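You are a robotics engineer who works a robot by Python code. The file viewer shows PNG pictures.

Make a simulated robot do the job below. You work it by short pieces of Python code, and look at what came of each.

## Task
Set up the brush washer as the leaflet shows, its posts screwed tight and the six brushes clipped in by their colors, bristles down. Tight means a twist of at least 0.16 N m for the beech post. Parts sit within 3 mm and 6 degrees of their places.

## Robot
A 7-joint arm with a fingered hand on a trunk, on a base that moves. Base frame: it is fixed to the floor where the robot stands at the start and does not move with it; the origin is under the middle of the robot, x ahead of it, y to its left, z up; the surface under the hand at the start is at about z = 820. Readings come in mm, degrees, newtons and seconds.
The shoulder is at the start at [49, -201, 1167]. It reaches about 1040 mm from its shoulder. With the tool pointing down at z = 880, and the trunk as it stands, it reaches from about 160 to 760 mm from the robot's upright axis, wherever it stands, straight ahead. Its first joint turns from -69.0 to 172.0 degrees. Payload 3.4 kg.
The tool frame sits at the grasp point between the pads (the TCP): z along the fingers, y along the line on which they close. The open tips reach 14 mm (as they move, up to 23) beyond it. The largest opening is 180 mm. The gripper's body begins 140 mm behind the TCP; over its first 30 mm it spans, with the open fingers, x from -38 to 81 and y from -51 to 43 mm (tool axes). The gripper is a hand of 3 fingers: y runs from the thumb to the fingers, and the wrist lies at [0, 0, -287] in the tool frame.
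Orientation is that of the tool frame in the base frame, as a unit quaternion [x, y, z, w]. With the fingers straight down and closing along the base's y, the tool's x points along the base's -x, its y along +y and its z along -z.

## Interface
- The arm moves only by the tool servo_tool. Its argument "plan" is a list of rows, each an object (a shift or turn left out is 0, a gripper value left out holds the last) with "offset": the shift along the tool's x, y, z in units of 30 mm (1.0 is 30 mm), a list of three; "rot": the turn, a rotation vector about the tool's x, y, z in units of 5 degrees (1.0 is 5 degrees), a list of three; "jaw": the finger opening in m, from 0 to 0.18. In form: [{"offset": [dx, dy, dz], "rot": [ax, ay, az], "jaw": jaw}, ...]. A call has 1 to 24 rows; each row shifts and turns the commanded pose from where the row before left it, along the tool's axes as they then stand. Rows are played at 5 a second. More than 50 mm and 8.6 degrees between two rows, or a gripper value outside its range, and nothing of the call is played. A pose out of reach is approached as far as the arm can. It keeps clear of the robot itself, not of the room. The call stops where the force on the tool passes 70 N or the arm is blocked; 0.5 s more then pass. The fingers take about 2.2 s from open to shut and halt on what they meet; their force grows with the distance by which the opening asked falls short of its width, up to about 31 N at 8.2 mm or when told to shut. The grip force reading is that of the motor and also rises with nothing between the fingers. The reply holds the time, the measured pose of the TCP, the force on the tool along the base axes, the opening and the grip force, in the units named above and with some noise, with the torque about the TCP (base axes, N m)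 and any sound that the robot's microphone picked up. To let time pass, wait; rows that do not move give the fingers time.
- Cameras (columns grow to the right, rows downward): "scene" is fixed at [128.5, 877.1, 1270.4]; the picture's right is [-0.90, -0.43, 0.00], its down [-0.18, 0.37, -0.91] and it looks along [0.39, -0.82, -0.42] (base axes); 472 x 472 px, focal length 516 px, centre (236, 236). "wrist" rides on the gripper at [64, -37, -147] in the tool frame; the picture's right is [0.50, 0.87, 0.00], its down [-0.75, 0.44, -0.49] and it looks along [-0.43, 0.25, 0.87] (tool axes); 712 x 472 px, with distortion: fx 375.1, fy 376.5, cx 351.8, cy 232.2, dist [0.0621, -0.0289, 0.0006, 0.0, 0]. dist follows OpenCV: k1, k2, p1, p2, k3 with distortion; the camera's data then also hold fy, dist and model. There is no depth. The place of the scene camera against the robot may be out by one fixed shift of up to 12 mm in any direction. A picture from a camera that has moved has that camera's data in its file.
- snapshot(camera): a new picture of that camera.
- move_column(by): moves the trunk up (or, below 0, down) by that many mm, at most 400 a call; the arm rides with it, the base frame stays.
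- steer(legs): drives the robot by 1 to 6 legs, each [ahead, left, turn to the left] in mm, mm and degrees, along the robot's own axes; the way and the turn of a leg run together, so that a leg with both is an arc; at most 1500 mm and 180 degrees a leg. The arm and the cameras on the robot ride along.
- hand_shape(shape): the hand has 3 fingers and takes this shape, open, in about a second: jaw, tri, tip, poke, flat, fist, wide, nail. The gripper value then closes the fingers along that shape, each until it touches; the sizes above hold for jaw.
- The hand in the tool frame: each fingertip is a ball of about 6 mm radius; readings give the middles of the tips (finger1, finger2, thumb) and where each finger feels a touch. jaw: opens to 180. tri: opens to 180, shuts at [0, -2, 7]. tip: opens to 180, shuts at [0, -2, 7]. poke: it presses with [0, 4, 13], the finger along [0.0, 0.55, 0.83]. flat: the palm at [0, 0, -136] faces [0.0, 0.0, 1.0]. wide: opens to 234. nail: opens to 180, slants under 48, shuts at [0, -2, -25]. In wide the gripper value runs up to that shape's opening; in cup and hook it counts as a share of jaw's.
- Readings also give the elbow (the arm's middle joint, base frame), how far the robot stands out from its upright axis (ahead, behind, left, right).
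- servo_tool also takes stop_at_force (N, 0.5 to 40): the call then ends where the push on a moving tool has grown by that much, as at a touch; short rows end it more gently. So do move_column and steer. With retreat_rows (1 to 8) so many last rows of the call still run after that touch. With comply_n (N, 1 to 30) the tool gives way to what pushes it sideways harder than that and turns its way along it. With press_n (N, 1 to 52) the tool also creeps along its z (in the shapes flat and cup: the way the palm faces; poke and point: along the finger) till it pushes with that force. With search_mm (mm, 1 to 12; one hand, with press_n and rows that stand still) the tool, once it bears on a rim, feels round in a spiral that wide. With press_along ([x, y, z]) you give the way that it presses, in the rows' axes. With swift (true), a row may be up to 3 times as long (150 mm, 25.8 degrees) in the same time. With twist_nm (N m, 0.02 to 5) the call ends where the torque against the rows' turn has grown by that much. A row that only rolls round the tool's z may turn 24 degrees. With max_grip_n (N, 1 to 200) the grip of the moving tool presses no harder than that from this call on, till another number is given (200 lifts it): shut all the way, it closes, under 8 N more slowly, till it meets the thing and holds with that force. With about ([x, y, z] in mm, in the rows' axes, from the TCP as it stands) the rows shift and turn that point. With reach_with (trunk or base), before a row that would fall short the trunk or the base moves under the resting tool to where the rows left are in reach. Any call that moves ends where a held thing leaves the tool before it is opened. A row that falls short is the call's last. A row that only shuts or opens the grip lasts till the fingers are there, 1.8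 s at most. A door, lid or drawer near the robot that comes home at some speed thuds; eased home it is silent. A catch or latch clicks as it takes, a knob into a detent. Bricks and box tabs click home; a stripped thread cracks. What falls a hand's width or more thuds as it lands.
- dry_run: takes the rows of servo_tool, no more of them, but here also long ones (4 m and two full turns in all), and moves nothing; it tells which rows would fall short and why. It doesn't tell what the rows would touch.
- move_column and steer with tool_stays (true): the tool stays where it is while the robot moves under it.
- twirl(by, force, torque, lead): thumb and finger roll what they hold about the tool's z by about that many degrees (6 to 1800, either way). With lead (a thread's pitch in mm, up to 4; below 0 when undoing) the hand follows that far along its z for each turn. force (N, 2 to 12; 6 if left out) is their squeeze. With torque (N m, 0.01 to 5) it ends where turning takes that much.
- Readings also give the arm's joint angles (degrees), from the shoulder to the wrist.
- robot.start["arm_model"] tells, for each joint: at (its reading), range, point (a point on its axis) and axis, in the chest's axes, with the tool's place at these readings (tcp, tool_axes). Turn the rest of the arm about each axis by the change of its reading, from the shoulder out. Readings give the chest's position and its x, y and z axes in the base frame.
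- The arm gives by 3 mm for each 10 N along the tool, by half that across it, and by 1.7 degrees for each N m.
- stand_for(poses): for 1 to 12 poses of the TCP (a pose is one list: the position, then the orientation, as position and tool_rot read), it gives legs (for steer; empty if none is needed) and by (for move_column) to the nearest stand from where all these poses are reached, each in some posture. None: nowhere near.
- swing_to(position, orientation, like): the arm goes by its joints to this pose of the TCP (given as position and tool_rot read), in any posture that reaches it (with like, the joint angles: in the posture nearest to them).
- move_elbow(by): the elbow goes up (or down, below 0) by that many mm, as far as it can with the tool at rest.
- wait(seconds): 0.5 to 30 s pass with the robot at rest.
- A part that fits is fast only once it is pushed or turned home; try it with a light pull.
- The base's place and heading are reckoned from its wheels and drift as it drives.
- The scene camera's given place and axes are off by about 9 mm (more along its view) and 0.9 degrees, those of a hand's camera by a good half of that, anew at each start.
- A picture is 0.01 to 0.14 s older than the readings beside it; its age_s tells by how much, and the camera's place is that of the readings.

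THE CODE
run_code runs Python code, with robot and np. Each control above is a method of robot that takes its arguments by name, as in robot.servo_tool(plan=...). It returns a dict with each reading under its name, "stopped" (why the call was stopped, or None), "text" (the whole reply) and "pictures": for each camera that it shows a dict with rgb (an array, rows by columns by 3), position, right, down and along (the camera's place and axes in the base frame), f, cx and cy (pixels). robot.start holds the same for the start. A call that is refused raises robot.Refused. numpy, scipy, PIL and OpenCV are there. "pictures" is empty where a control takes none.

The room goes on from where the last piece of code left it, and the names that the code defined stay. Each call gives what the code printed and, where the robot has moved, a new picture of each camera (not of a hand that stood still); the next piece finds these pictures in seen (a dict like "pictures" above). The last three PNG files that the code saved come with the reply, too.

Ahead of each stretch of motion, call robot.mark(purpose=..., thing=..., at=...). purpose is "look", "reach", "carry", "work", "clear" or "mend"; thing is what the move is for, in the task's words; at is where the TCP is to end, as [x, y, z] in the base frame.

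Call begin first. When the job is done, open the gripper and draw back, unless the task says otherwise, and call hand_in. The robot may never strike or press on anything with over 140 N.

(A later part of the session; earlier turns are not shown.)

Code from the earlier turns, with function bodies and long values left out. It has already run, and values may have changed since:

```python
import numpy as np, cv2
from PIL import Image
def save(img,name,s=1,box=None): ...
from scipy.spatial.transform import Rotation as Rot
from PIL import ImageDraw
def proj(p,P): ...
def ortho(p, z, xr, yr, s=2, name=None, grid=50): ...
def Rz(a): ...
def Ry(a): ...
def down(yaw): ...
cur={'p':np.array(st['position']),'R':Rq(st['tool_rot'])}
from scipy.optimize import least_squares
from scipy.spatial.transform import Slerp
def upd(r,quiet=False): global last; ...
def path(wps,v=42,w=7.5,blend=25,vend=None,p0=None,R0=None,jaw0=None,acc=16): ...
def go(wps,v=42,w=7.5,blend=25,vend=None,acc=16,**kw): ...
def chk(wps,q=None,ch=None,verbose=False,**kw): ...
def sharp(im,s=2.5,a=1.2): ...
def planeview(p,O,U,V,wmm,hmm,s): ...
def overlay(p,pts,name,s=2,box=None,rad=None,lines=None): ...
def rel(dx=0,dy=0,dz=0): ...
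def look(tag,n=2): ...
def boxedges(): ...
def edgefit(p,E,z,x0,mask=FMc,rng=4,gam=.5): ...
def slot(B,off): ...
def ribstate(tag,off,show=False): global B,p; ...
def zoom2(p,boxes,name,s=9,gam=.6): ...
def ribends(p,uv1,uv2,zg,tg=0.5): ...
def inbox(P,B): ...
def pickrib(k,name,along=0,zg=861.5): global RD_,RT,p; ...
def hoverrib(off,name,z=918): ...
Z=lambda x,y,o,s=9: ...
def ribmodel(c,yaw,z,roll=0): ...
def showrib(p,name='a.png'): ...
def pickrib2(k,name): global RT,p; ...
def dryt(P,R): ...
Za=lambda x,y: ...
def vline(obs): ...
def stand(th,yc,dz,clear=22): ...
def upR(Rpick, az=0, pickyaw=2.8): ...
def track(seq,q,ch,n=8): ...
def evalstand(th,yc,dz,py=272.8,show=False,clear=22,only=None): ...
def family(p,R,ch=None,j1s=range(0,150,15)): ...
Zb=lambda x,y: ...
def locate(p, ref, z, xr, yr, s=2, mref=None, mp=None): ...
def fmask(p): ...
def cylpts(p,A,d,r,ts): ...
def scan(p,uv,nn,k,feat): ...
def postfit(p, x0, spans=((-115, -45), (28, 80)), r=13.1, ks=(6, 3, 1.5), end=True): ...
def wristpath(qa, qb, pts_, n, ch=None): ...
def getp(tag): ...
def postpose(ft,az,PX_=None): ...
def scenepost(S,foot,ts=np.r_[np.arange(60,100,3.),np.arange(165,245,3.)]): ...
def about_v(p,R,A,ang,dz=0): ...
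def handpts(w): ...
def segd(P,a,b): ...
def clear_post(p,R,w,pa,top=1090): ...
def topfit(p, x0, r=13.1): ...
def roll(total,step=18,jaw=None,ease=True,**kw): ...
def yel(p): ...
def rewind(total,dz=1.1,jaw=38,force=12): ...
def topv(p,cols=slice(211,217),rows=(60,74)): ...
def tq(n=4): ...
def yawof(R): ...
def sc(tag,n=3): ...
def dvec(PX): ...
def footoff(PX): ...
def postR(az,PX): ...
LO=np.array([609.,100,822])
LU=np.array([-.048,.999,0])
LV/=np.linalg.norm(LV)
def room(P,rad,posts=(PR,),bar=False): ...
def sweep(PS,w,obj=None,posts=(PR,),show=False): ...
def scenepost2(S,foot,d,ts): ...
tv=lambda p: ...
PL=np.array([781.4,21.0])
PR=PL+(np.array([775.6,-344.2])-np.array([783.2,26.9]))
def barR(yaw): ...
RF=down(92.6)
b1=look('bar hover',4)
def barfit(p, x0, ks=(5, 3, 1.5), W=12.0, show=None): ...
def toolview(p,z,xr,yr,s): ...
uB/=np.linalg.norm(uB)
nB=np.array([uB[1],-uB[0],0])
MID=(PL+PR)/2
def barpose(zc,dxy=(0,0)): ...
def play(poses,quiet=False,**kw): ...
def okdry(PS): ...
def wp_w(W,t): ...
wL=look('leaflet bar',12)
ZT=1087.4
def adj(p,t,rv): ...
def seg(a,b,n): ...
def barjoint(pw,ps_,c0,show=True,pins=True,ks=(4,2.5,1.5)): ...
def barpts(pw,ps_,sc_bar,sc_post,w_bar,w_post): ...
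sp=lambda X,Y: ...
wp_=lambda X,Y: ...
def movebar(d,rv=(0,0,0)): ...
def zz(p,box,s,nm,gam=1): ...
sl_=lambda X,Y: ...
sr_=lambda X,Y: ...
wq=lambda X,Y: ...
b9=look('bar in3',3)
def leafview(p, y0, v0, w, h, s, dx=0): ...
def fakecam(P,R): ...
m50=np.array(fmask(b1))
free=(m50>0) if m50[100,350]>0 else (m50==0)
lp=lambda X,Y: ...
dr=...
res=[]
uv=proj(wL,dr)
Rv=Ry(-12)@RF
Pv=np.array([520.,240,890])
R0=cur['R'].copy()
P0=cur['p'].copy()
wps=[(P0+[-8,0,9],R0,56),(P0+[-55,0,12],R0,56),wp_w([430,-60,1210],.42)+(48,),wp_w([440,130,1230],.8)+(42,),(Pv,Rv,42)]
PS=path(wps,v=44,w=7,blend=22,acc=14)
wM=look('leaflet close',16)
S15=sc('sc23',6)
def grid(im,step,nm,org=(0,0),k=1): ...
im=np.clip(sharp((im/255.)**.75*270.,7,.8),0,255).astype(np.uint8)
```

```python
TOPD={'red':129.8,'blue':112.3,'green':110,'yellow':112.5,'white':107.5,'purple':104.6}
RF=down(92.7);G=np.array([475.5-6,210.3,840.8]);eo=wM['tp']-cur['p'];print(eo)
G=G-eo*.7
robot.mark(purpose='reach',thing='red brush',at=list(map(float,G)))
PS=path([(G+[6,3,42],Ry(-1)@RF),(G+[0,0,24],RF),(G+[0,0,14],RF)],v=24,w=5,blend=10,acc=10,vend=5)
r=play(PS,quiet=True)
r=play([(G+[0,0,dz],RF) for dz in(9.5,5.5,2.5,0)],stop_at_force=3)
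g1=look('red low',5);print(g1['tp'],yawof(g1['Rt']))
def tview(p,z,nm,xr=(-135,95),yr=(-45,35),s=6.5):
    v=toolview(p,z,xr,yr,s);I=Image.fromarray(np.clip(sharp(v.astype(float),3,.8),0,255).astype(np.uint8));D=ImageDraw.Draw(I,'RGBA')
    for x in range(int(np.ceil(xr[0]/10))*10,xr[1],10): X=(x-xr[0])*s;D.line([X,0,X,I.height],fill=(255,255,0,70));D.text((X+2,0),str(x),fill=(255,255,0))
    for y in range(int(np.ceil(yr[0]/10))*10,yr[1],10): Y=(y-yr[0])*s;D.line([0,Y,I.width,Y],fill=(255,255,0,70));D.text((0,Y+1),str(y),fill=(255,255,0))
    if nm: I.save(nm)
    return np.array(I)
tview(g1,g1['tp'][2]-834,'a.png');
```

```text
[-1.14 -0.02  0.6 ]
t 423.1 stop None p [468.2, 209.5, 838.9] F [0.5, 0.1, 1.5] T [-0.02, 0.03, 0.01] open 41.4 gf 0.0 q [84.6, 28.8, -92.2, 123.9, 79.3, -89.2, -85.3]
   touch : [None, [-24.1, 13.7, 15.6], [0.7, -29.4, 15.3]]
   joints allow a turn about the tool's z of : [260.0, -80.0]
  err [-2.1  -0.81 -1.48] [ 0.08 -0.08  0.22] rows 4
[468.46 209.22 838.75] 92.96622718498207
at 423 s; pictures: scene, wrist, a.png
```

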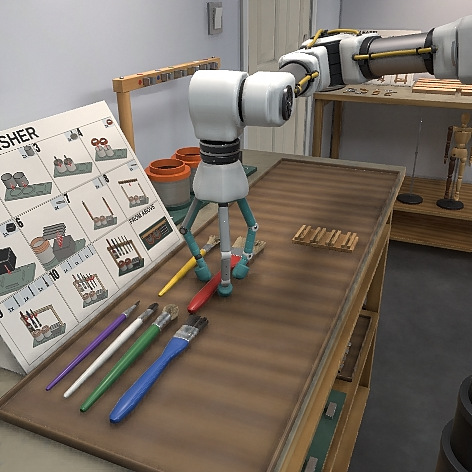

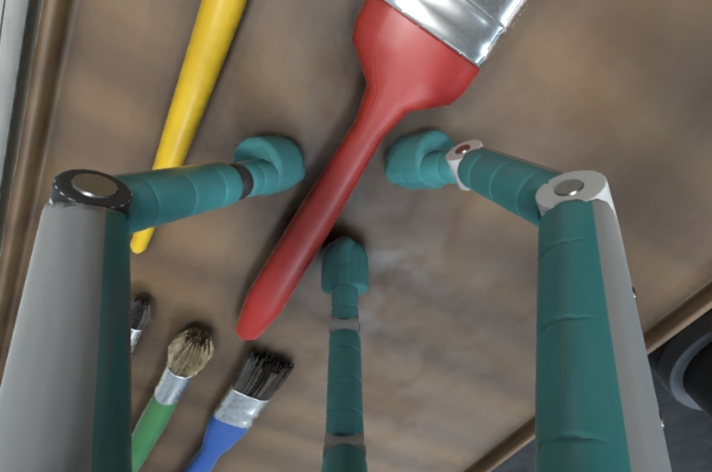

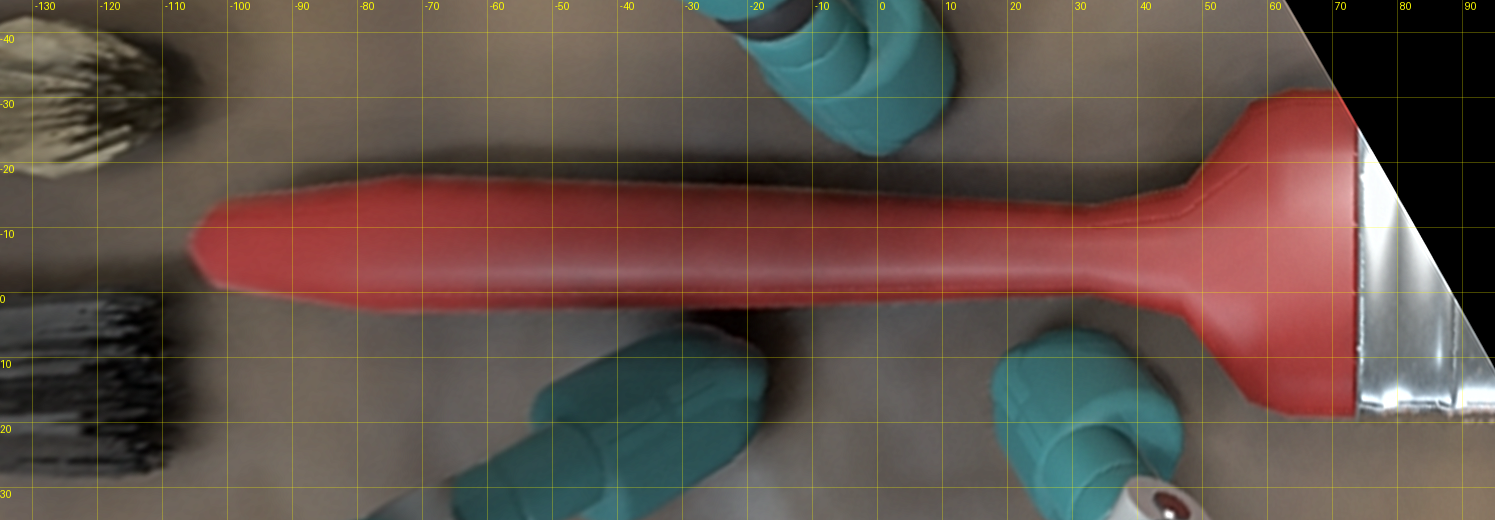

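```python
def close(force,dx=0,dy=0,dz=0):
    P=rel(dx,dy,dz);r=play([(P,cur['R']),(P,cur['R'],0),(P,cur['R']),(P,cur['R'])] if (dx or dy or dz) else [(P,cur['R'],0),(P,cur['R']),(P,cur['R'])],max_grip_n=force)
    for k in range(3):
        if r['gripper_force']>.8*force: break
        r=upd(robot.wait(seconds=.5))
    print('  tips',r['fingertips']);return r
r=close(17,dx=.8,dz=1.2)
g2=look('red held',5);print(g2['tp']);tview(g2,g2['tp'][2]-833,'a.png');
```

```text
t 425.1 stop None p [468.1, 208.4, 841.6] F [-1.6, 0.8, 0.1] T [0.02, -0.02, 0.0] open 17.1 gf 4.1 q [84.7, 28.8, -92.1, 123.9, 79.5, -89.3, -85.3]
   mean force : [0.12, -0.1, 0.54]
   touch : [None, [-7.9, 1.1, 10.1], [-0.1, -14.7, 7.8]]
   joints allow a turn about the tool's z of : [260.0, -80.0]
  err [-3.   -1.91  0.02] [ 0.08 -0.08  0.22] rows 4
t 425.6 stop None p [468.3, 208.2, 841.3] F [-0.6, 0.0, 0.2] T [0.0, -0.03, 0.02] open 16.7 gf 17.0 q [84.7, 28.8, -92.1, 123.8, 79.5, -89.3, -85.3]
   mean force : [-0.1, 0.05, 0.57]
   touch : [[6.6, 3.5, 5.1], [0.9, 4.2, 6.1], [0.0, -12.7, 5.7]]
  tips [[7.8, 6.4, 4.1], [0.2, 6.6, 6.5], [-0.2, -15.9, 5.7]]
[468.41 208.6  840.73]
at 426 s; pictures: scene, wrist, a.png
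```

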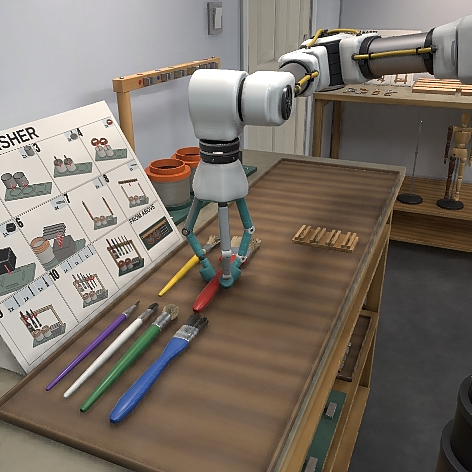

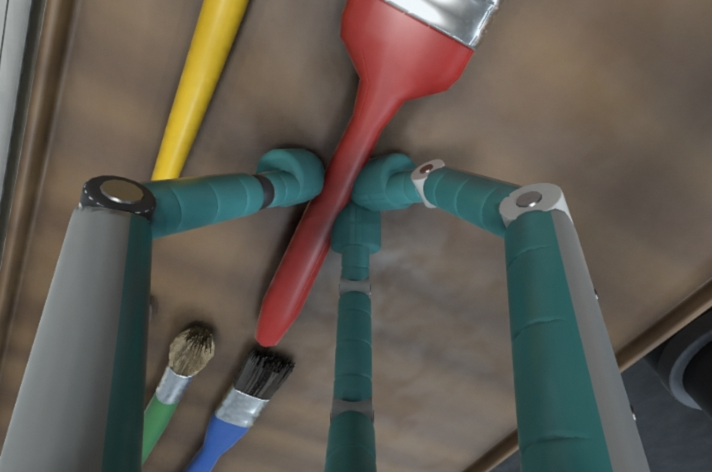

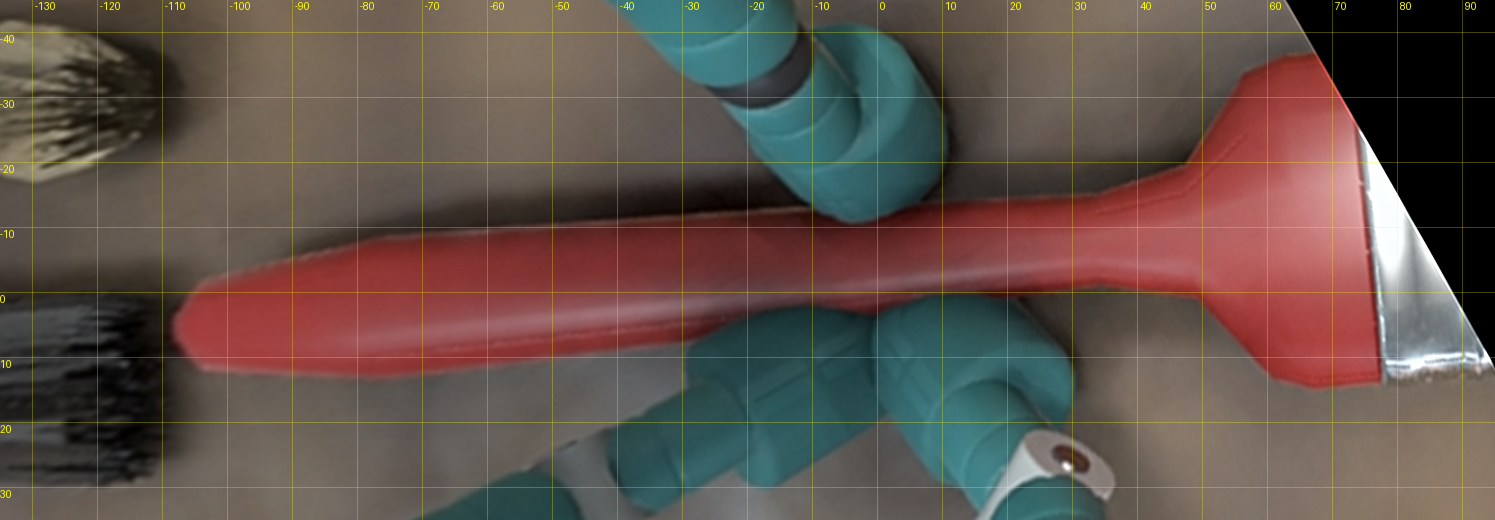

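```python
robot.mark(purpose='carry',thing='red brush',at=list(map(float,rel(0,0,40))))
r=go([(rel(0,0,40),cur['R'])],v=16,acc=6);print(r['fingertips'])
g3=look('red lifted',5);save(np.vstack([tview(q_,7.7,None) for q_ in(g2,g3)]),'a.png')
```

```text
t 427.1 stop None p [468.7, 209.0, 880.9] F [-0.5, 0.2, -0.3] T [0.04, -0.01, 0.0] open 16.0 gf 17.0 q [87.9, 29.0, -88.5, 124.6, 85.0, -91.9, -85.1]
   touch : [None, [0.2, 2.7, 6.0], [-0.5, -14.5, 6.0]]
   joints allow a turn about the tool's z of : [260.0, -80.0]
  err [-2.4  -1.31 -0.68] [-0.01  0.32  0.3 ] rows 5
[[7.0, 5.3, 5.0], [-0.1, 6.4, 6.3], [0.3, -16.1, 7.0]]
at 427 s; pictures: scene, wrist, a.png
```

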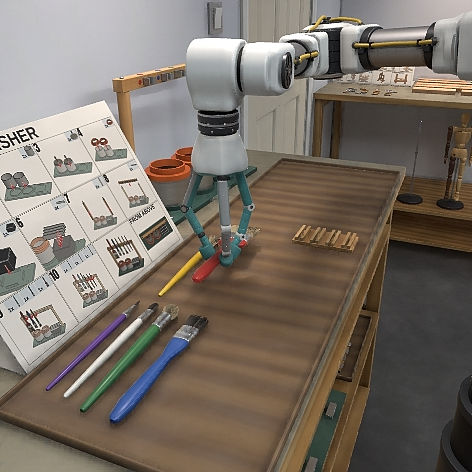

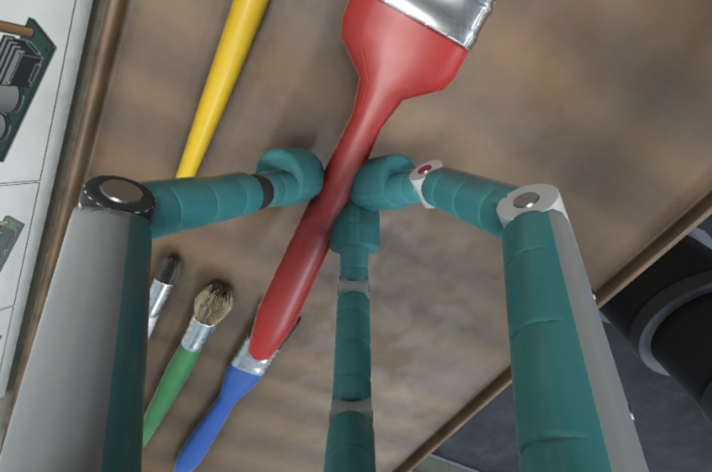

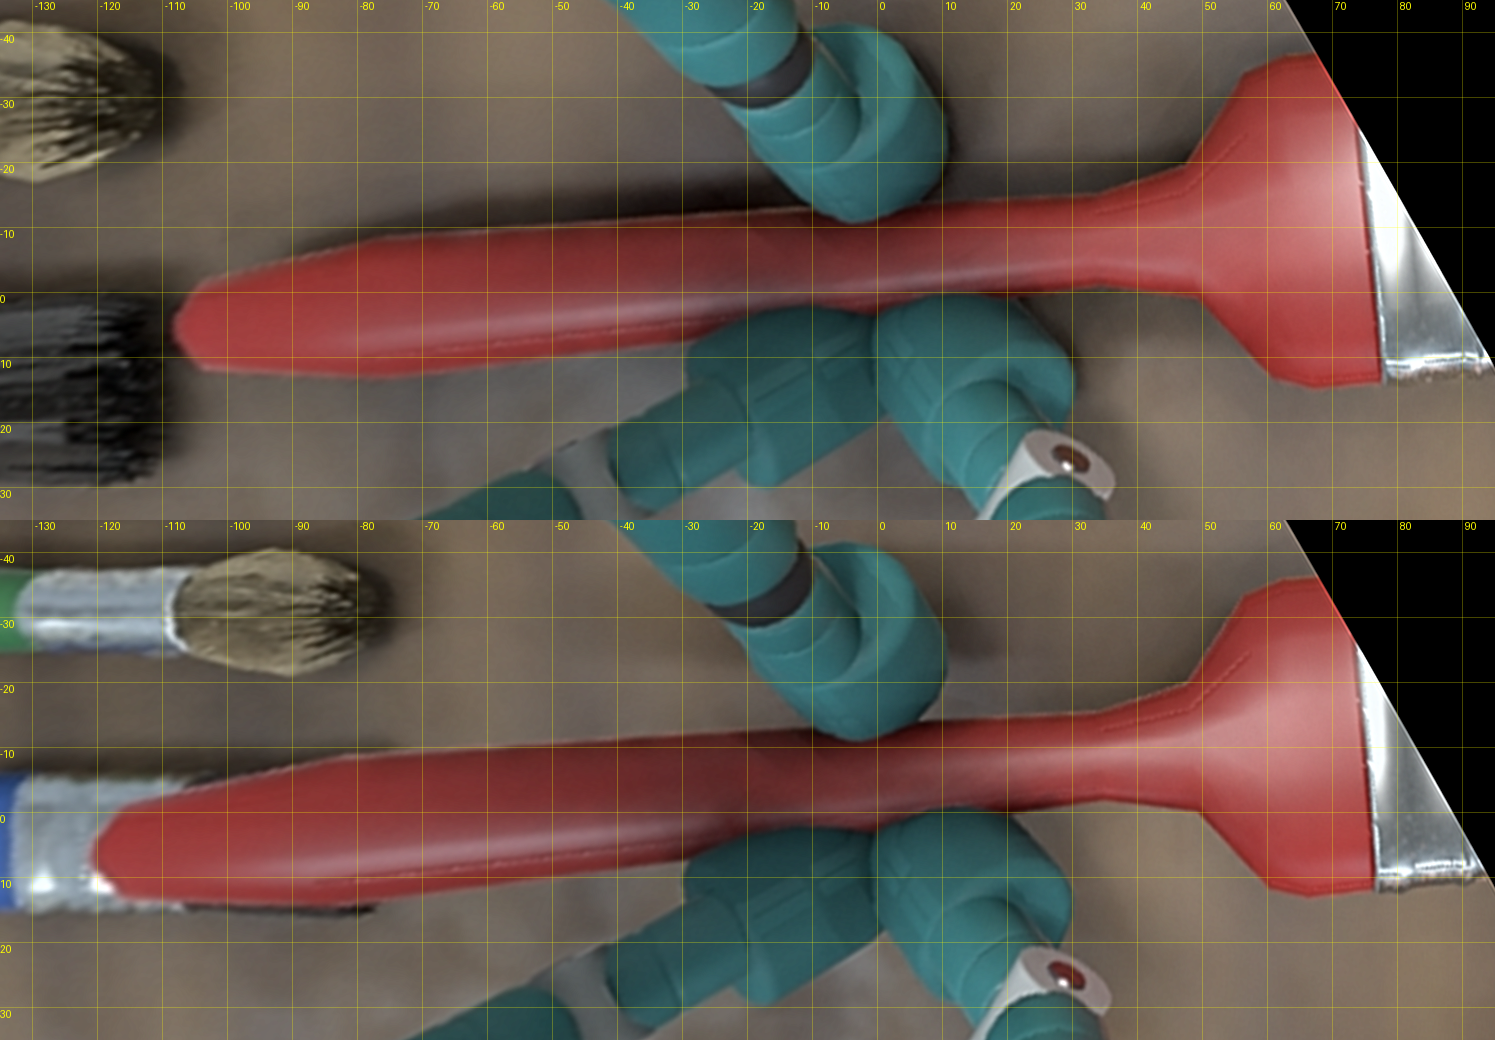

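```python
CT=np.array([63.58,-34.29,-154.46])
def toplane(P,zp): P=np.array(P,float);return (CT+(P-CT)*(zp-CT[2])/(P[2]-CT[2]))[:2]
def brushpose(zp,top,fx,ax,L,hf,z0=6.7):
    # zp: view plane; top: handle end; fx: x of the ferrule's start on the axis; ax: (x,y) of a point on the axis; L: end to ferrule; hf: half thickness there
    def geo(v):
        d=np.array([1,v[1],v[2]]);d/=np.linalg.norm(d);n=np.array([0,0,1.]);n=n-(n@d)*d;n/=np.linalg.norm(n);return np.array([0,v[0],z0]),d,n
    def f(v):
        P,d,n=geo(v);a=toplane(P-v[3]*d,zp);b=toplane(P+(L-v[3])*d-hf*n,zp);c=toplane(P+v[4]*d,zp);return np.r_[a-top,b[0]-fx,c-ax]
    v=least_squares(f,[-5,0,0,100,ax[0]]).x;P,d,n=geo(v)
    print('pinch y %.1f, %.1f below the end; yaw %.1f pitch %.1f'%(v[0],v[3],np.degrees(np.arctan(v[1])),np.degrees(np.arctan(v[2]))))
    return dict(top=P-v[3]*d,d=d,n=n,B=np.array([d,np.cross(n,d),n]).T)
CS={'red':126.5,'blue':62,'green':8.5,'yellow':-49,'white':-100,'purple':-147}
ZC=ZT+12
def clipP(name,front): return np.r_[MID,ZC]+uB*CS[name]-nB*(12+front)
def placepose(name,bp,front,dl=0,dz=0,lean=0):
    Bw=np.array([[0,0,-1.],np.cross(nB,[0,0,-1.]),nB]).T;Bw=Rot.from_rotvec(uB*lean,degrees=True).as_matrix()@Bw
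    R=Bw@bp['B'].T;return clipP(name,front)+uB*dl+[0,0,dz]-R@(bp['top']+bp['d']*TOPD[name]),R
print(brushpose(4.75,(-106,-7.5),73.7,(66,-6),180.5,6.5,z0=5.3)['top'])
bp=brushpose(7.7,(-121,6.3),75.3,(66,-11.7),180.5,6.5);print(bp['top']+bp['d']*TOPD['red'])
def objof(bp,Lt,w=8,wh=25):
    return np.array([np.r_[bp['top']+bp['d']*t,w] for t in np.arange(5,Lt*.6,12)]+[np.r_[bp['top']+bp['d']*t+bp['B'][:,1]*e,9] for t in np.arange(Lt*.6,Lt,12) for e in(-(wh-9),0,wh-9)])
_room=room
def room(P,rad,posts=None,bar=False):
    o=_room(P,rad,(PR,PL));Q=np.atleast_2d(P)-np.r_[MID,ZC];l=np.c_[Q@uB,Q@nB+12,Q[:,2]]
    o['bar']=(np.linalg.norm(np.maximum(np.abs(l)-[200,24,12],0),axis=1)-rad).min()
    for nm in HUNG: o['hung']=min(o.get('hung',999),(segd(np.atleast_2d(P),clipP(nm,8)+[0,0,TOPD[nm]],clipP(nm,8)-[0,0,TOPD[nm]])-(25 if nm=='red' else 14)-rad).min())
    return o
HUNG=[]
Ph,Rh=placepose('red',bp,42);print(Ph,Rh[:,2]);family(Ph,Rh,j1s=(60,80,100))
sl=Slerp([0,1],Rot.from_matrix([cur['R'],Rh]));W0=cur['p']-287*cur['R'][:,2];W1=Ph-287*Rh[:,2];print(W0,W1)
wps=[wp_w([450,175,1250],.12),wp_w([425,60,1260],.55),wp_w([420,-20,1185],.92),(Ph-nB*12+[0,0,3],Rh),(Ph,Rh)]
PS=path(wps,v=36,w=6,blend=30,acc=10,vend=5);print(len(PS));sweep(PS,17,objof(bp,260),show=True);chk(wps);print(okdry(PS))
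```

```text
pinch y -6.5, 107.2 below the end; yaw 0.4 pitch -0.3
[-107.16   -7.32    5.84]
pinch y -5.5, 105.0 below the end; yaw -4.4 pitch 7.8
[24.54 -7.38 10.06]
[ 719.73  -31.37 1125.56] [ 0.99 -0.02 -0.14]
   [ 60.  63. -69. 129.  -8. -67.  -1.] m 15 el [ 250. -329. 1096.]
   [ 80.  66. -92. 129.  -8. -67.   9.] m 15 el [ 255. -339. 1154.]
   [ 100.   66. -114.  129.   -9.  -66.   19.] m 15 el [ 260. -340. 1206.]
[ 471.1   210.31 1168.58] [ 435.44  -25.54 1164.42]
24
[473. 211. 891.] {'leaf': 102, 'wall': 313, 'jars': 191, 'post': 253, 'z': 853, 'bar': 241}
[477. 211. 910.] {'leaf': 109, 'wall': 311, 'jars': 191, 'post': 253, 'z': 868, 'bar': 239}
[484. 212. 939.] {'leaf': 121, 'wall': 308, 'jars': 191, 'post': 254, 'z': 890, 'bar': 239}
[493. 210. 966.] {'leaf': 130, 'wall': 304, 'jars': 189, 'post': 251, 'z': 909, 'bar': 239}
[507. 204. 982.] {'leaf': 130, 'wall': 296, 'jars': 181, 'post': 244, 'z': 915, 'bar': 232}
[522. 197. 994.] {'leaf': 126, 'wall': 287, 'jars': 172, 'post': 235, 'z': 918, 'bar': 215}
[ 537.  190. 1005.] {'leaf': 121, 'wall': 280, 'jars': 162, 'post': 225, 'z': 921, 'bar': 200}
[ 552.  183. 1017.] {'leaf': 116, 'wall': 268, 'jars': 153, 'post': 211, 'z': 924, 'bar': 185}
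[ 567.  176. 1029.] {'leaf': 111, 'wall': 251, 'jars': 143, 'post': 198, 'z': 927, 'bar': 172}
[ 582.  169. 1040.] {'leaf': 105, 'wall': 234, 'jars': 134, 'post': 186, 'z': 931, 'bar': 160}
[ 597.  162. 1052.] {'leaf': 99, 'wall': 218, 'jars': 124, 'post': 175, 'z': 935, 'bar': 149}
[ 612.  155. 1064.] {'leaf': 92, 'wall': 203, 'jars': 115, 'post': 163, 'z': 939, 'bar': 138}
[ 625.  142. 1073.] {'leaf': 88, 'wall': 191, 'jars': 104, 'post': 149, 'z': 942, 'bar': 125}
[ 635.  124. 1080.] {'leaf': 84, 'wall': 182, 'jars': 91, 'post': 133, 'z': 943, 'bar': 111}
[ 646.  104. 1087.] {'leaf': 80, 'wall': 174, 'jars': 77, 'post': 118, 'z': 944, 'bar': 95}
[ 656.   84. 1094.] {'leaf': 79, 'wall': 167, 'jars': 64, 'post': 103, 'z': 946, 'bar': 77}
[ 666.   64. 1100.] {'leaf': 80, 'wall': 161, 'jars': 52, 'post': 88, 'z': 949, 'bar': 63}
[ 676.   45. 1107.] {'leaf': 83, 'wall': 155, 'jars': 43, 'post': 76, 'z': 952, 'bar': 52}
[ 686.   25. 1113.] {'leaf': 89, 'wall': 150, 'jars': 39, 'post': 67, 'z': 957, 'bar': 43}
[ 696.    5. 1120.] {'leaf': 97, 'wall': 146, 'jars': 40, 'post': 61, 'z': 962, 'bar': 35}
[ 703.  -14. 1125.] {'leaf': 107, 'wall': 145, 'jars': 43, 'post': 57, 'z': 967, 'bar': 27}
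[ 709.  -26. 1127.] {'leaf': 114, 'wall': 144, 'jars': 45, 'post': 54, 'z': 969, 'bar': 21}
[ 715.  -31. 1127.] {'leaf': 117, 'wall': 137, 'jars': 45, 'post': 51, 'z': 969, 'bar': 15}
[ 720.  -31. 1126.] {'leaf': 118, 'wall': 132, 'jars': 44, 'post': 47, 'z': 968, 'bar': 10}
{'leaf': 79, 'wall': 132, 'jars': 39, 'post': 47, 'z': 853, 'bar': 10}
chk worst 0.0 margin 4.5 end q [ 64.77  63.98 -74.18 128.86  -8.07 -66.91   1.68]
True
at 427 s; pictures: scene, wrist
```

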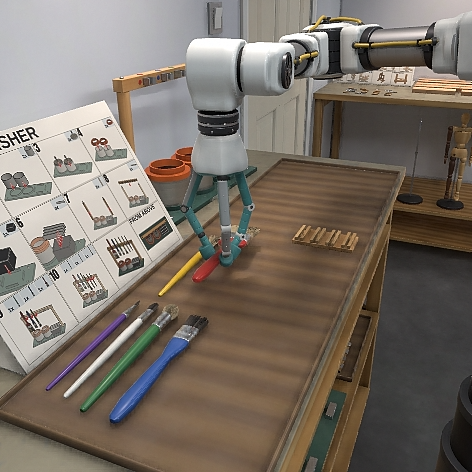

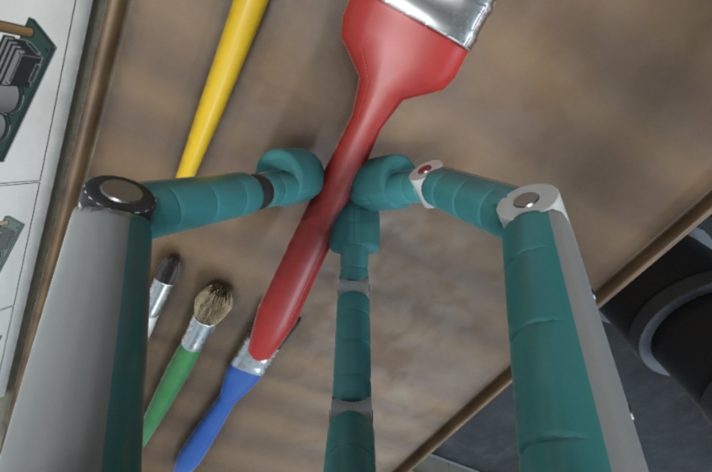

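```python
Ph,Rh=placepose('red',bp,45)
wps=[wp_w([450,175,1250],.12),wp_w([425,60,1260],.55),wp_w([418,-20,1185],.92),(Ph-nB*10+[0,0,3],Rh),(Ph,Rh)]
PS=path(wps,v=36,w=6,blend=30,acc=10,vend=5);assert okdry(PS)
robot.mark(purpose='carry',thing='red brush',at=list(map(float,Ph)))
r=play(PS);print(r['fingertips'])
g4=look('red hover',5);tview(g4,7.7,'a.png');S16=sc('sc24',6);zz(S16,(100,10,240,160),8,'b.png')
```

```text
t 432.9 stop None p [717.5, -31.8, 1123.4] F [0.2, -0.6, 0.2] T [0.0, -0.01, 0.05] open 15.9 gf 16.7 q [60.6, 62.4, -68.8, 129.9, -7.6, -68.4, -2.0]
   touch : [None, [-0.5, 2.3, 5.7], [-0.3, -14.8, 6.4]]
   joints allow a turn about the tool's z of : [270.0, -190.0]
  err [ 0.77 -0.5  -2.16] [-0.08  0.21  0.19] rows 24
[[4.9, 4.9, 4.0], [-1.9, 4.8, 7.5], [-0.8, -18.9, 6.4]]
at 433 s; pictures: scene, wrist, a.png, b.png
```

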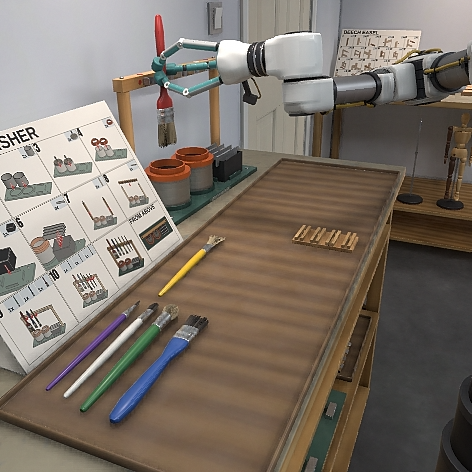

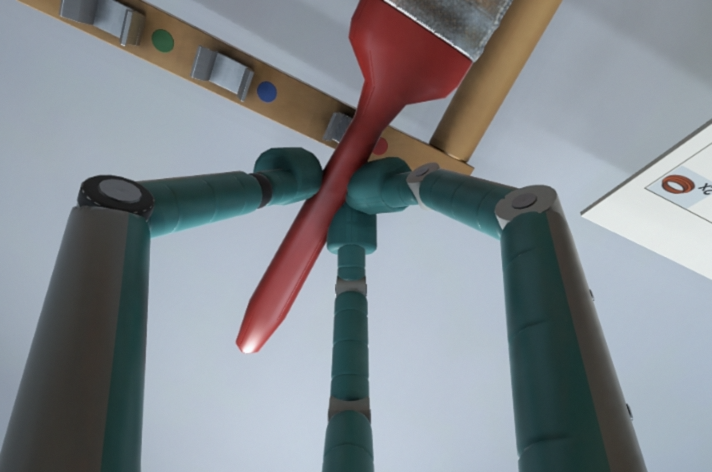

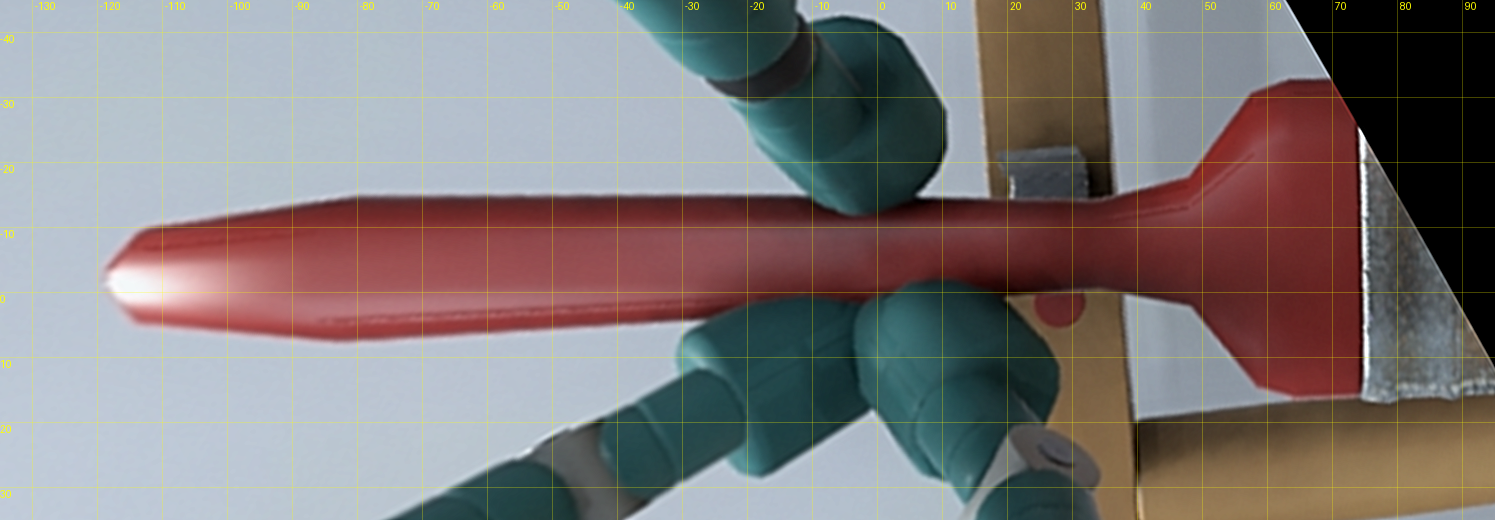

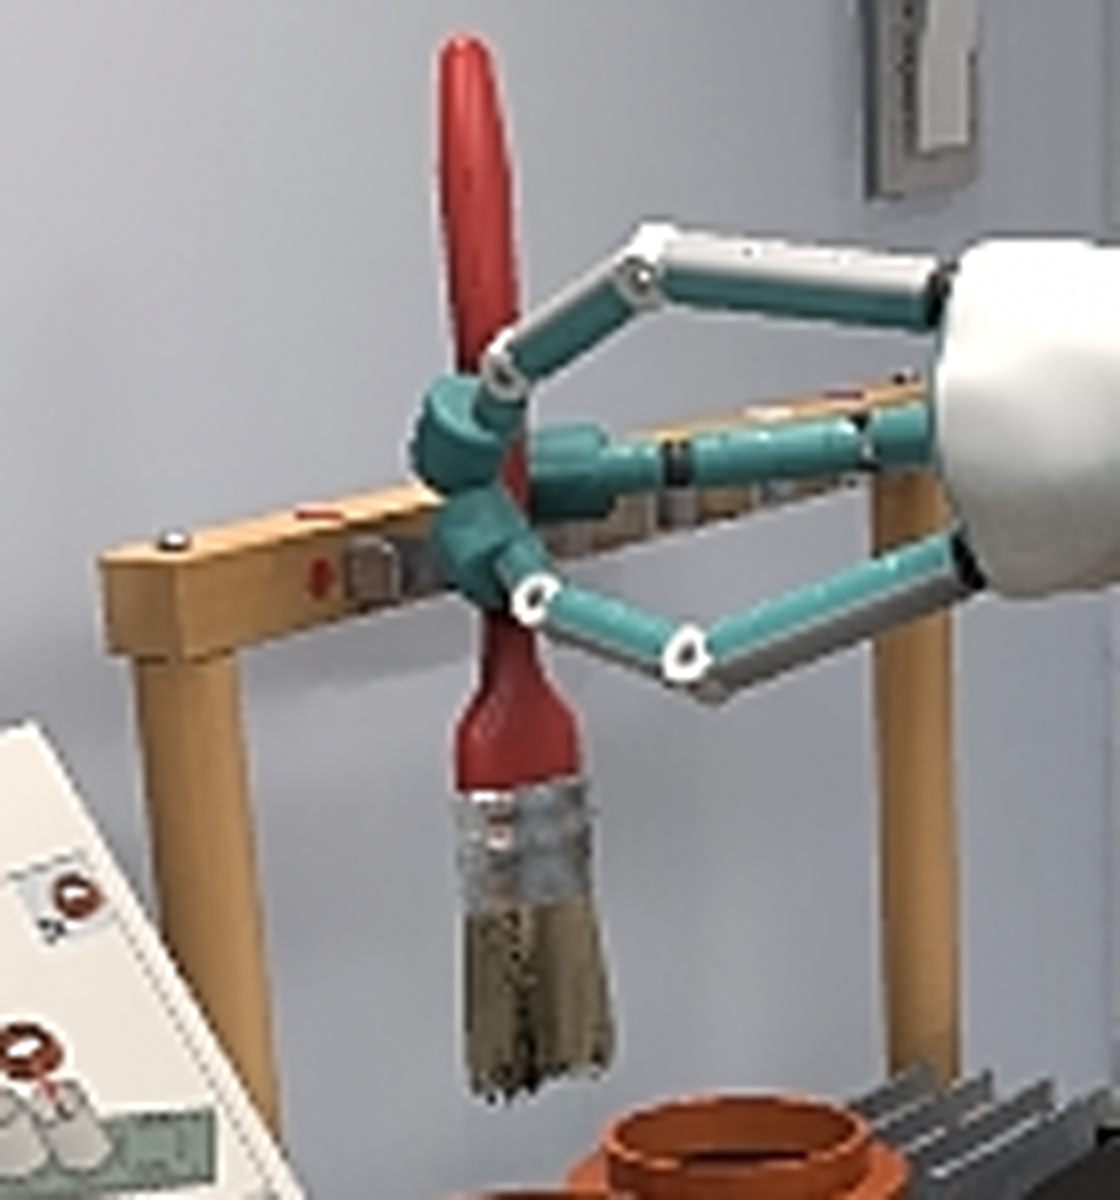

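```python
def fview(p,front,sr,zr,s,nm=None,g=5):
    # plane parallel to the bar's front face, 'front' mm before it; columns: along the bar (left first), rows: height over the clips' middle
    O=np.r_[MID,ZC]+uB*sr[1]-nB*(12+front)+[0,0,zr[1]];v=np.array(planeview(p,O,-uB,np.array([0,0,-1.]),sr[1]-sr[0],zr[1]-zr[0],s))
    I=Image.fromarray(np.clip(sharp((v/255.)**.8*280,3,.8),0,255).astype(np.uint8));D=ImageDraw.Draw(I,'RGBA')
    for x in range(int(np.ceil(sr[0]/10))*10,int(sr[1]),10): X=(sr[1]-x)*s;D.line([X,0,X,I.height],fill=(255,255,0,70));D.text((X+2,0),str(x),fill=(255,255,0))
    for y in range(int(np.ceil(zr[0]/10))*10,int(zr[1]),10): Y=(zr[1]-y)*s;D.line([0,Y,I.width,Y],fill=(255,255,0,70));D.text((0,Y+1),str(y),fill=(255,255,0))
    if nm: I.save(nm)
    return np.array(I)
def barco(P): Q=np.array(P)-np.r_[MID,ZC];return np.array([Q@uB,-(Q@nB)-12,Q[2]])
save(np.vstack([fview(g4,0,(-25,210),(-30,25),6.5),fview(b9,0,(-25,210),(-30,25),6.5),fview(S16,0,(-25,210),(-30,25),6.5)]),'a.png')
bp=brushpose(7.7,(-119,-1.5),74.3,(66,-8.3),180.5,6.5)
print('cam',barco(g4['position']),'clip point',barco(g4['tp']+g4['Rt']@(bp['top']+bp['d']*TOPD['red'])),'dir',g4['Rt']@bp['d'],g4['Rt']@bp['n'])
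overlay(S16,[g4['tp']+g4['Rt']@(bp['top']+bp['d']*t) for t in(0,130,180.5,260)],'b.png',s=8,box=(130,5,200,160))
```

```text
pinch y -6.0, 106.5 below the end; yaw -1.2 pitch 5.7
cam [101.04 212.88 -19.12] clip point [126.21  45.16   0.05] dir [-0.04  0.06 -1.  ] [ 1.   -0.02 -0.04]
at 433 s; pictures: a.png, b.png
```

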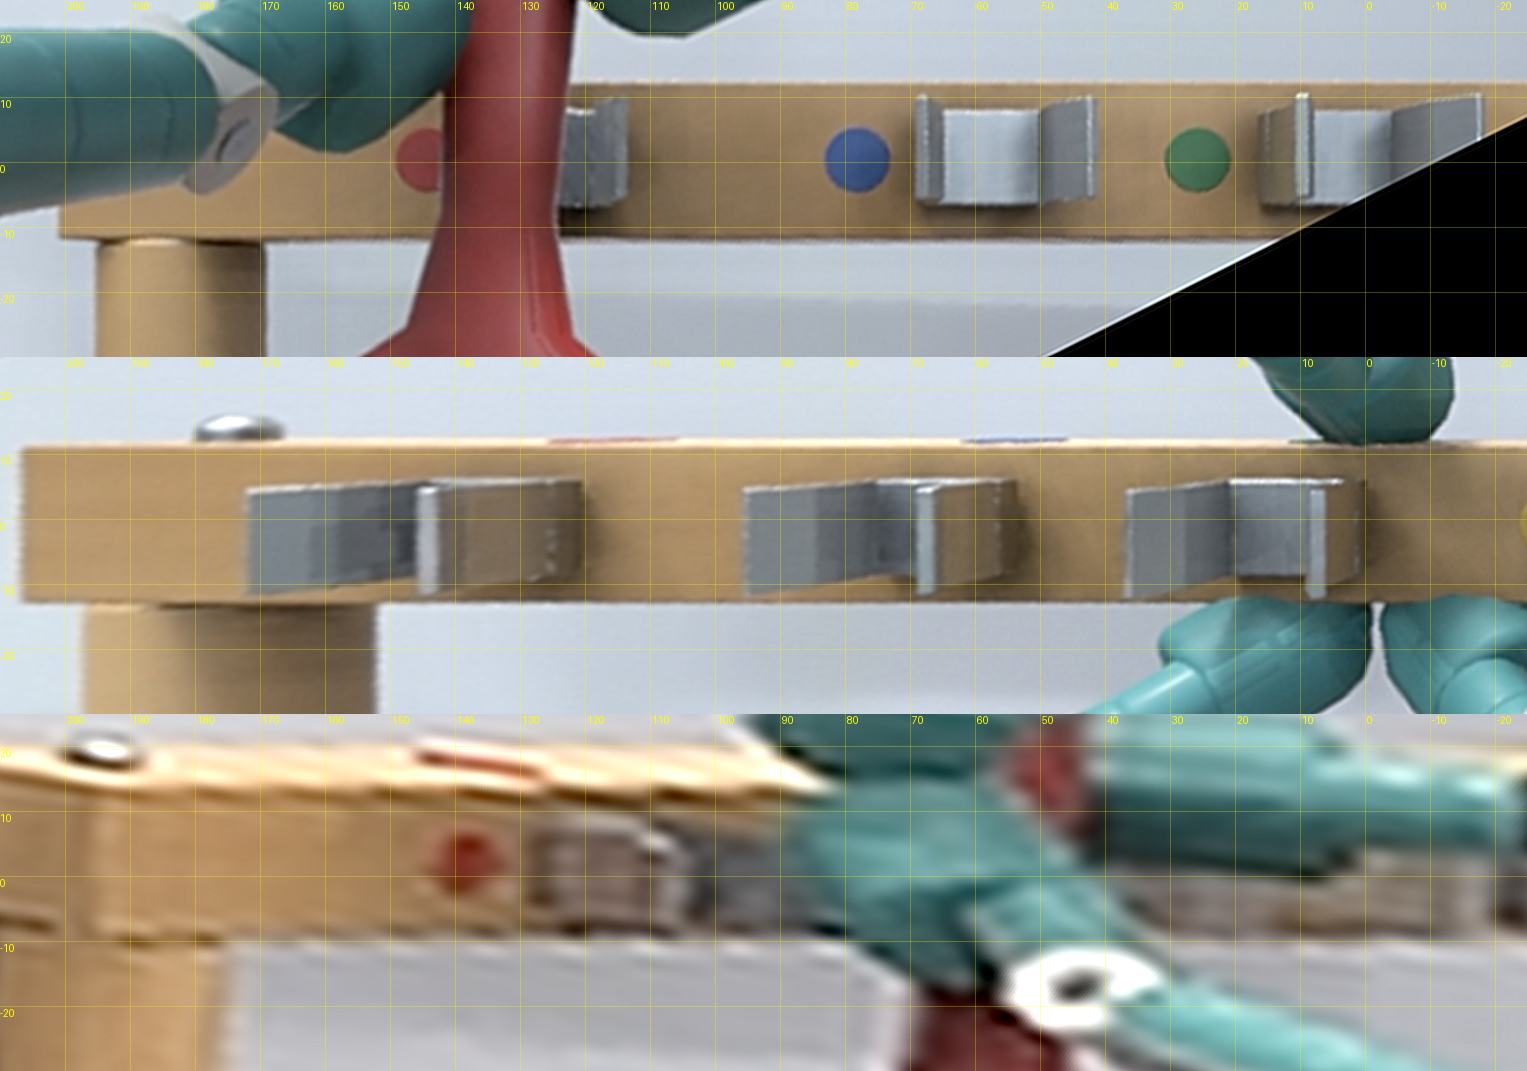

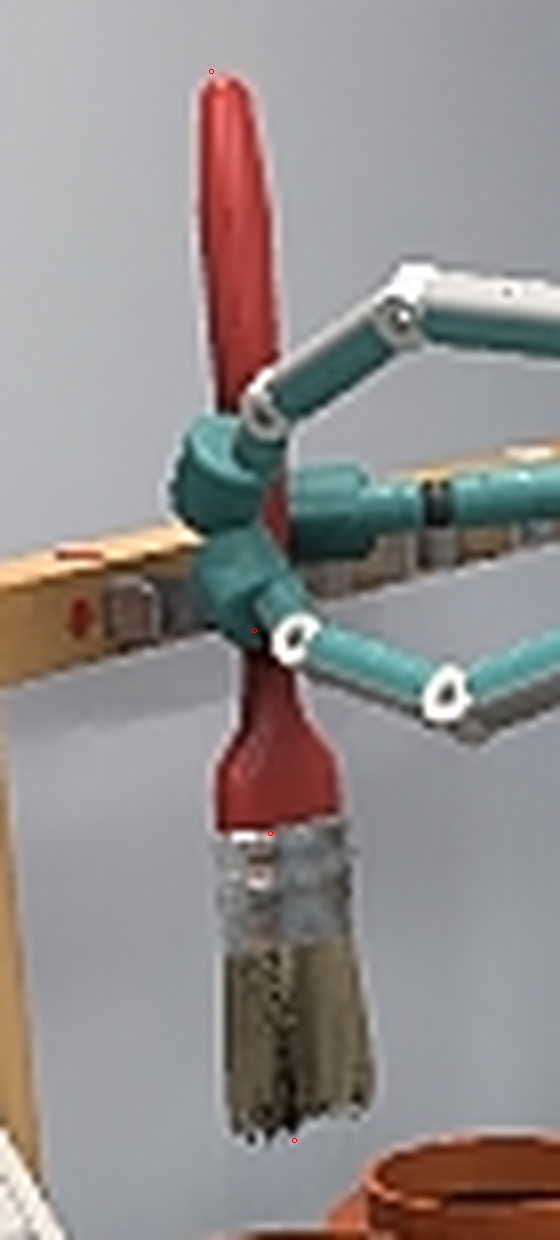

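```python
def relpose(p,name,bp,front,dl=0,dz=0,lean=0):
    # commanded pose that brings the brush there, going by the picture's own pose
    P,R=placepose(name,bp,front,dl,dz,lean);M=R@p['Rt'].T;return cur['p']+(P-p['tp']),M@cur['R']
CS.update(red=125.3,blue=59.3,green=7.4)
P_,R_=relpose(g4,'red',bp,27,dz=.3)
robot.mark(purpose='carry',thing='red brush',at=list(map(float,P_)))
r=go([(P_-nB*8,R_),(P_,R_)],v=7,w=2,acc=5,blend=3,vend=3,stop_at_force=3);print(r['fingertips'])
g5=look('red mouth',5);save(np.vstack([tview(g5,7.7,None),fview(g5,0,(-20,210),(-30,25),6.5)]),'a.png')
print('cam',barco(g5['position']),'clip point',barco(g5['tp']+g5['Rt']@(bp['top']+bp['d']*TOPD['red'])),'dir',g5['Rt']@bp['d'])
```

```text
t 434.5 stop None p [732.7, -31.3, 1124.1] F [-0.4, 0.6, -0.6] T [-0.03, 0.0, -0.03] open 16.0 gf 16.9 q [61.0, 61.0, -70.5, 126.2, -11.4, -66.3, -2.7]
   touch : [None, [-0.5, 2.5, 6.3], [-0.1, -14.9, 6.7]]
   joints allow a turn about the tool's z of : [280.0, -200.0]
  err [-1.21 -0.04 -1.18] [0.14 0.36 0.1 ] rows 4
[[4.9, 4.9, 4.0], [-1.9, 4.8, 7.5], [-0.8, -18.9, 6.4]]
cam [ 99.56 195.45 -23.85] clip point [126.17  28.61   0.35] dir [-0.  0. -1.]
at 434 s; pictures: scene, wrist, a.png
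```

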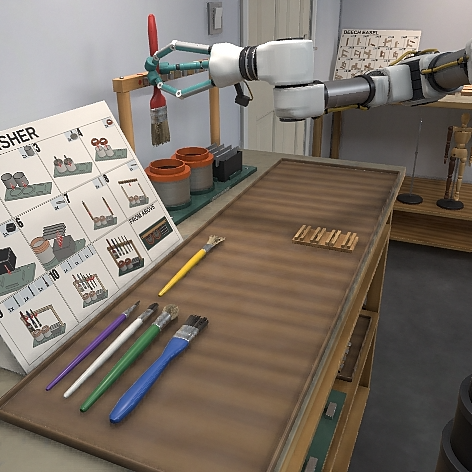

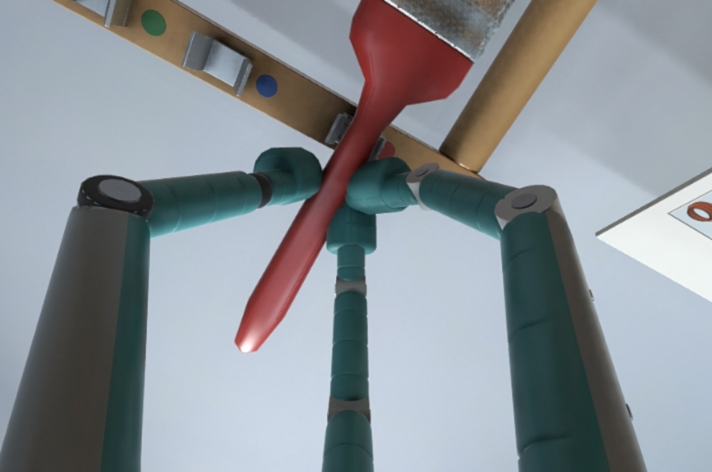

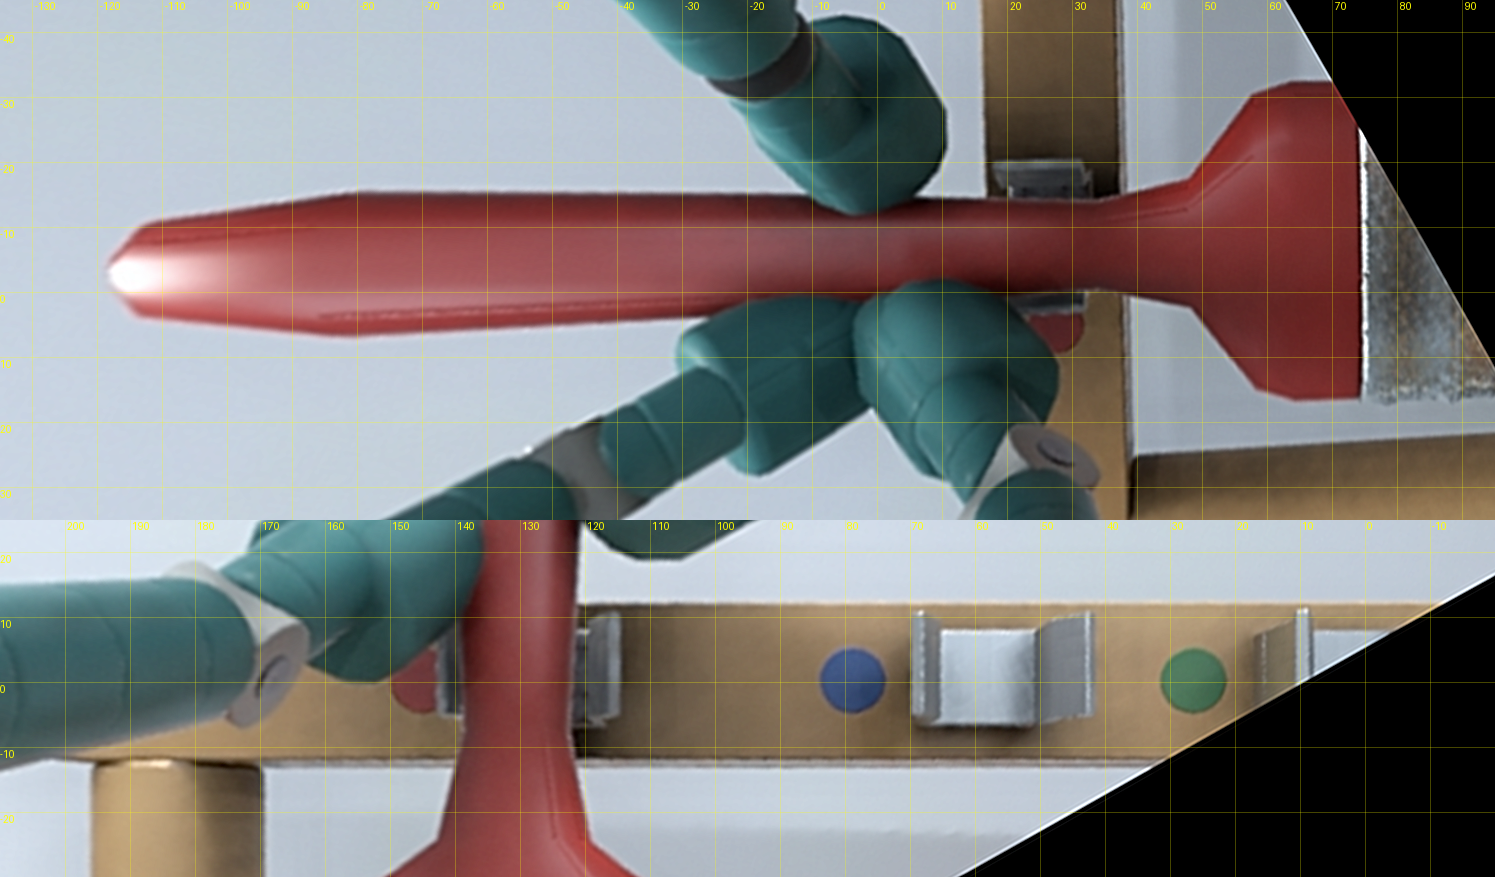

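```python
robot.mark(purpose='work',thing='red brush',at=list(map(float,cur['p']+nB*21)))
P0=cur['p'].copy()
r=play([(P0+nB*s-uB*.4,cur['R']) for s in(2.5,5,7.5,10,12,14,16,18,20,21.5)],stop_at_force=6);print(r['fingertips'])
g6=look('red in',4);save(np.vstack([tview(g6,7.7,None),fview(g6,0,(-20,210),(-30,25),6.5)]),'a.png')
S17=sc('sc25',4);zz(S17,(100,5,200,160),8,'b.png');print(barco(g6['tp']+g6['Rt']@(bp['top']+bp['d']*TOPD['red'])))
```

```text
t 437.0 stop None p [752.6, -32.2, 1124.6] F [-4.9, 0.7, 1.7] T [-0.05, -0.01, 0.0] open 16.3 gf 17.1 q [61.7, 59.2, -70.1, 122.4, -10.9, -64.2, -3.5]
   touch : [None, [-1.1, 1.8, 6.1], [-0.3, -15.1, 7.0]]
   joints allow a turn about the tool's z of : [280.0, -210.0]
   heard : snap
  err [-2.8  -0.1  -0.68] [-0.11  0.2   0.03] rows 10
[[5.2, 3.7, 3.5], [-1.4, 3.5, 7.4], [-0.8, -18.9, 6.4]]
[125.55   8.94   1.05]
at 437 s; pictures: scene, wrist, a.png, b.png
```

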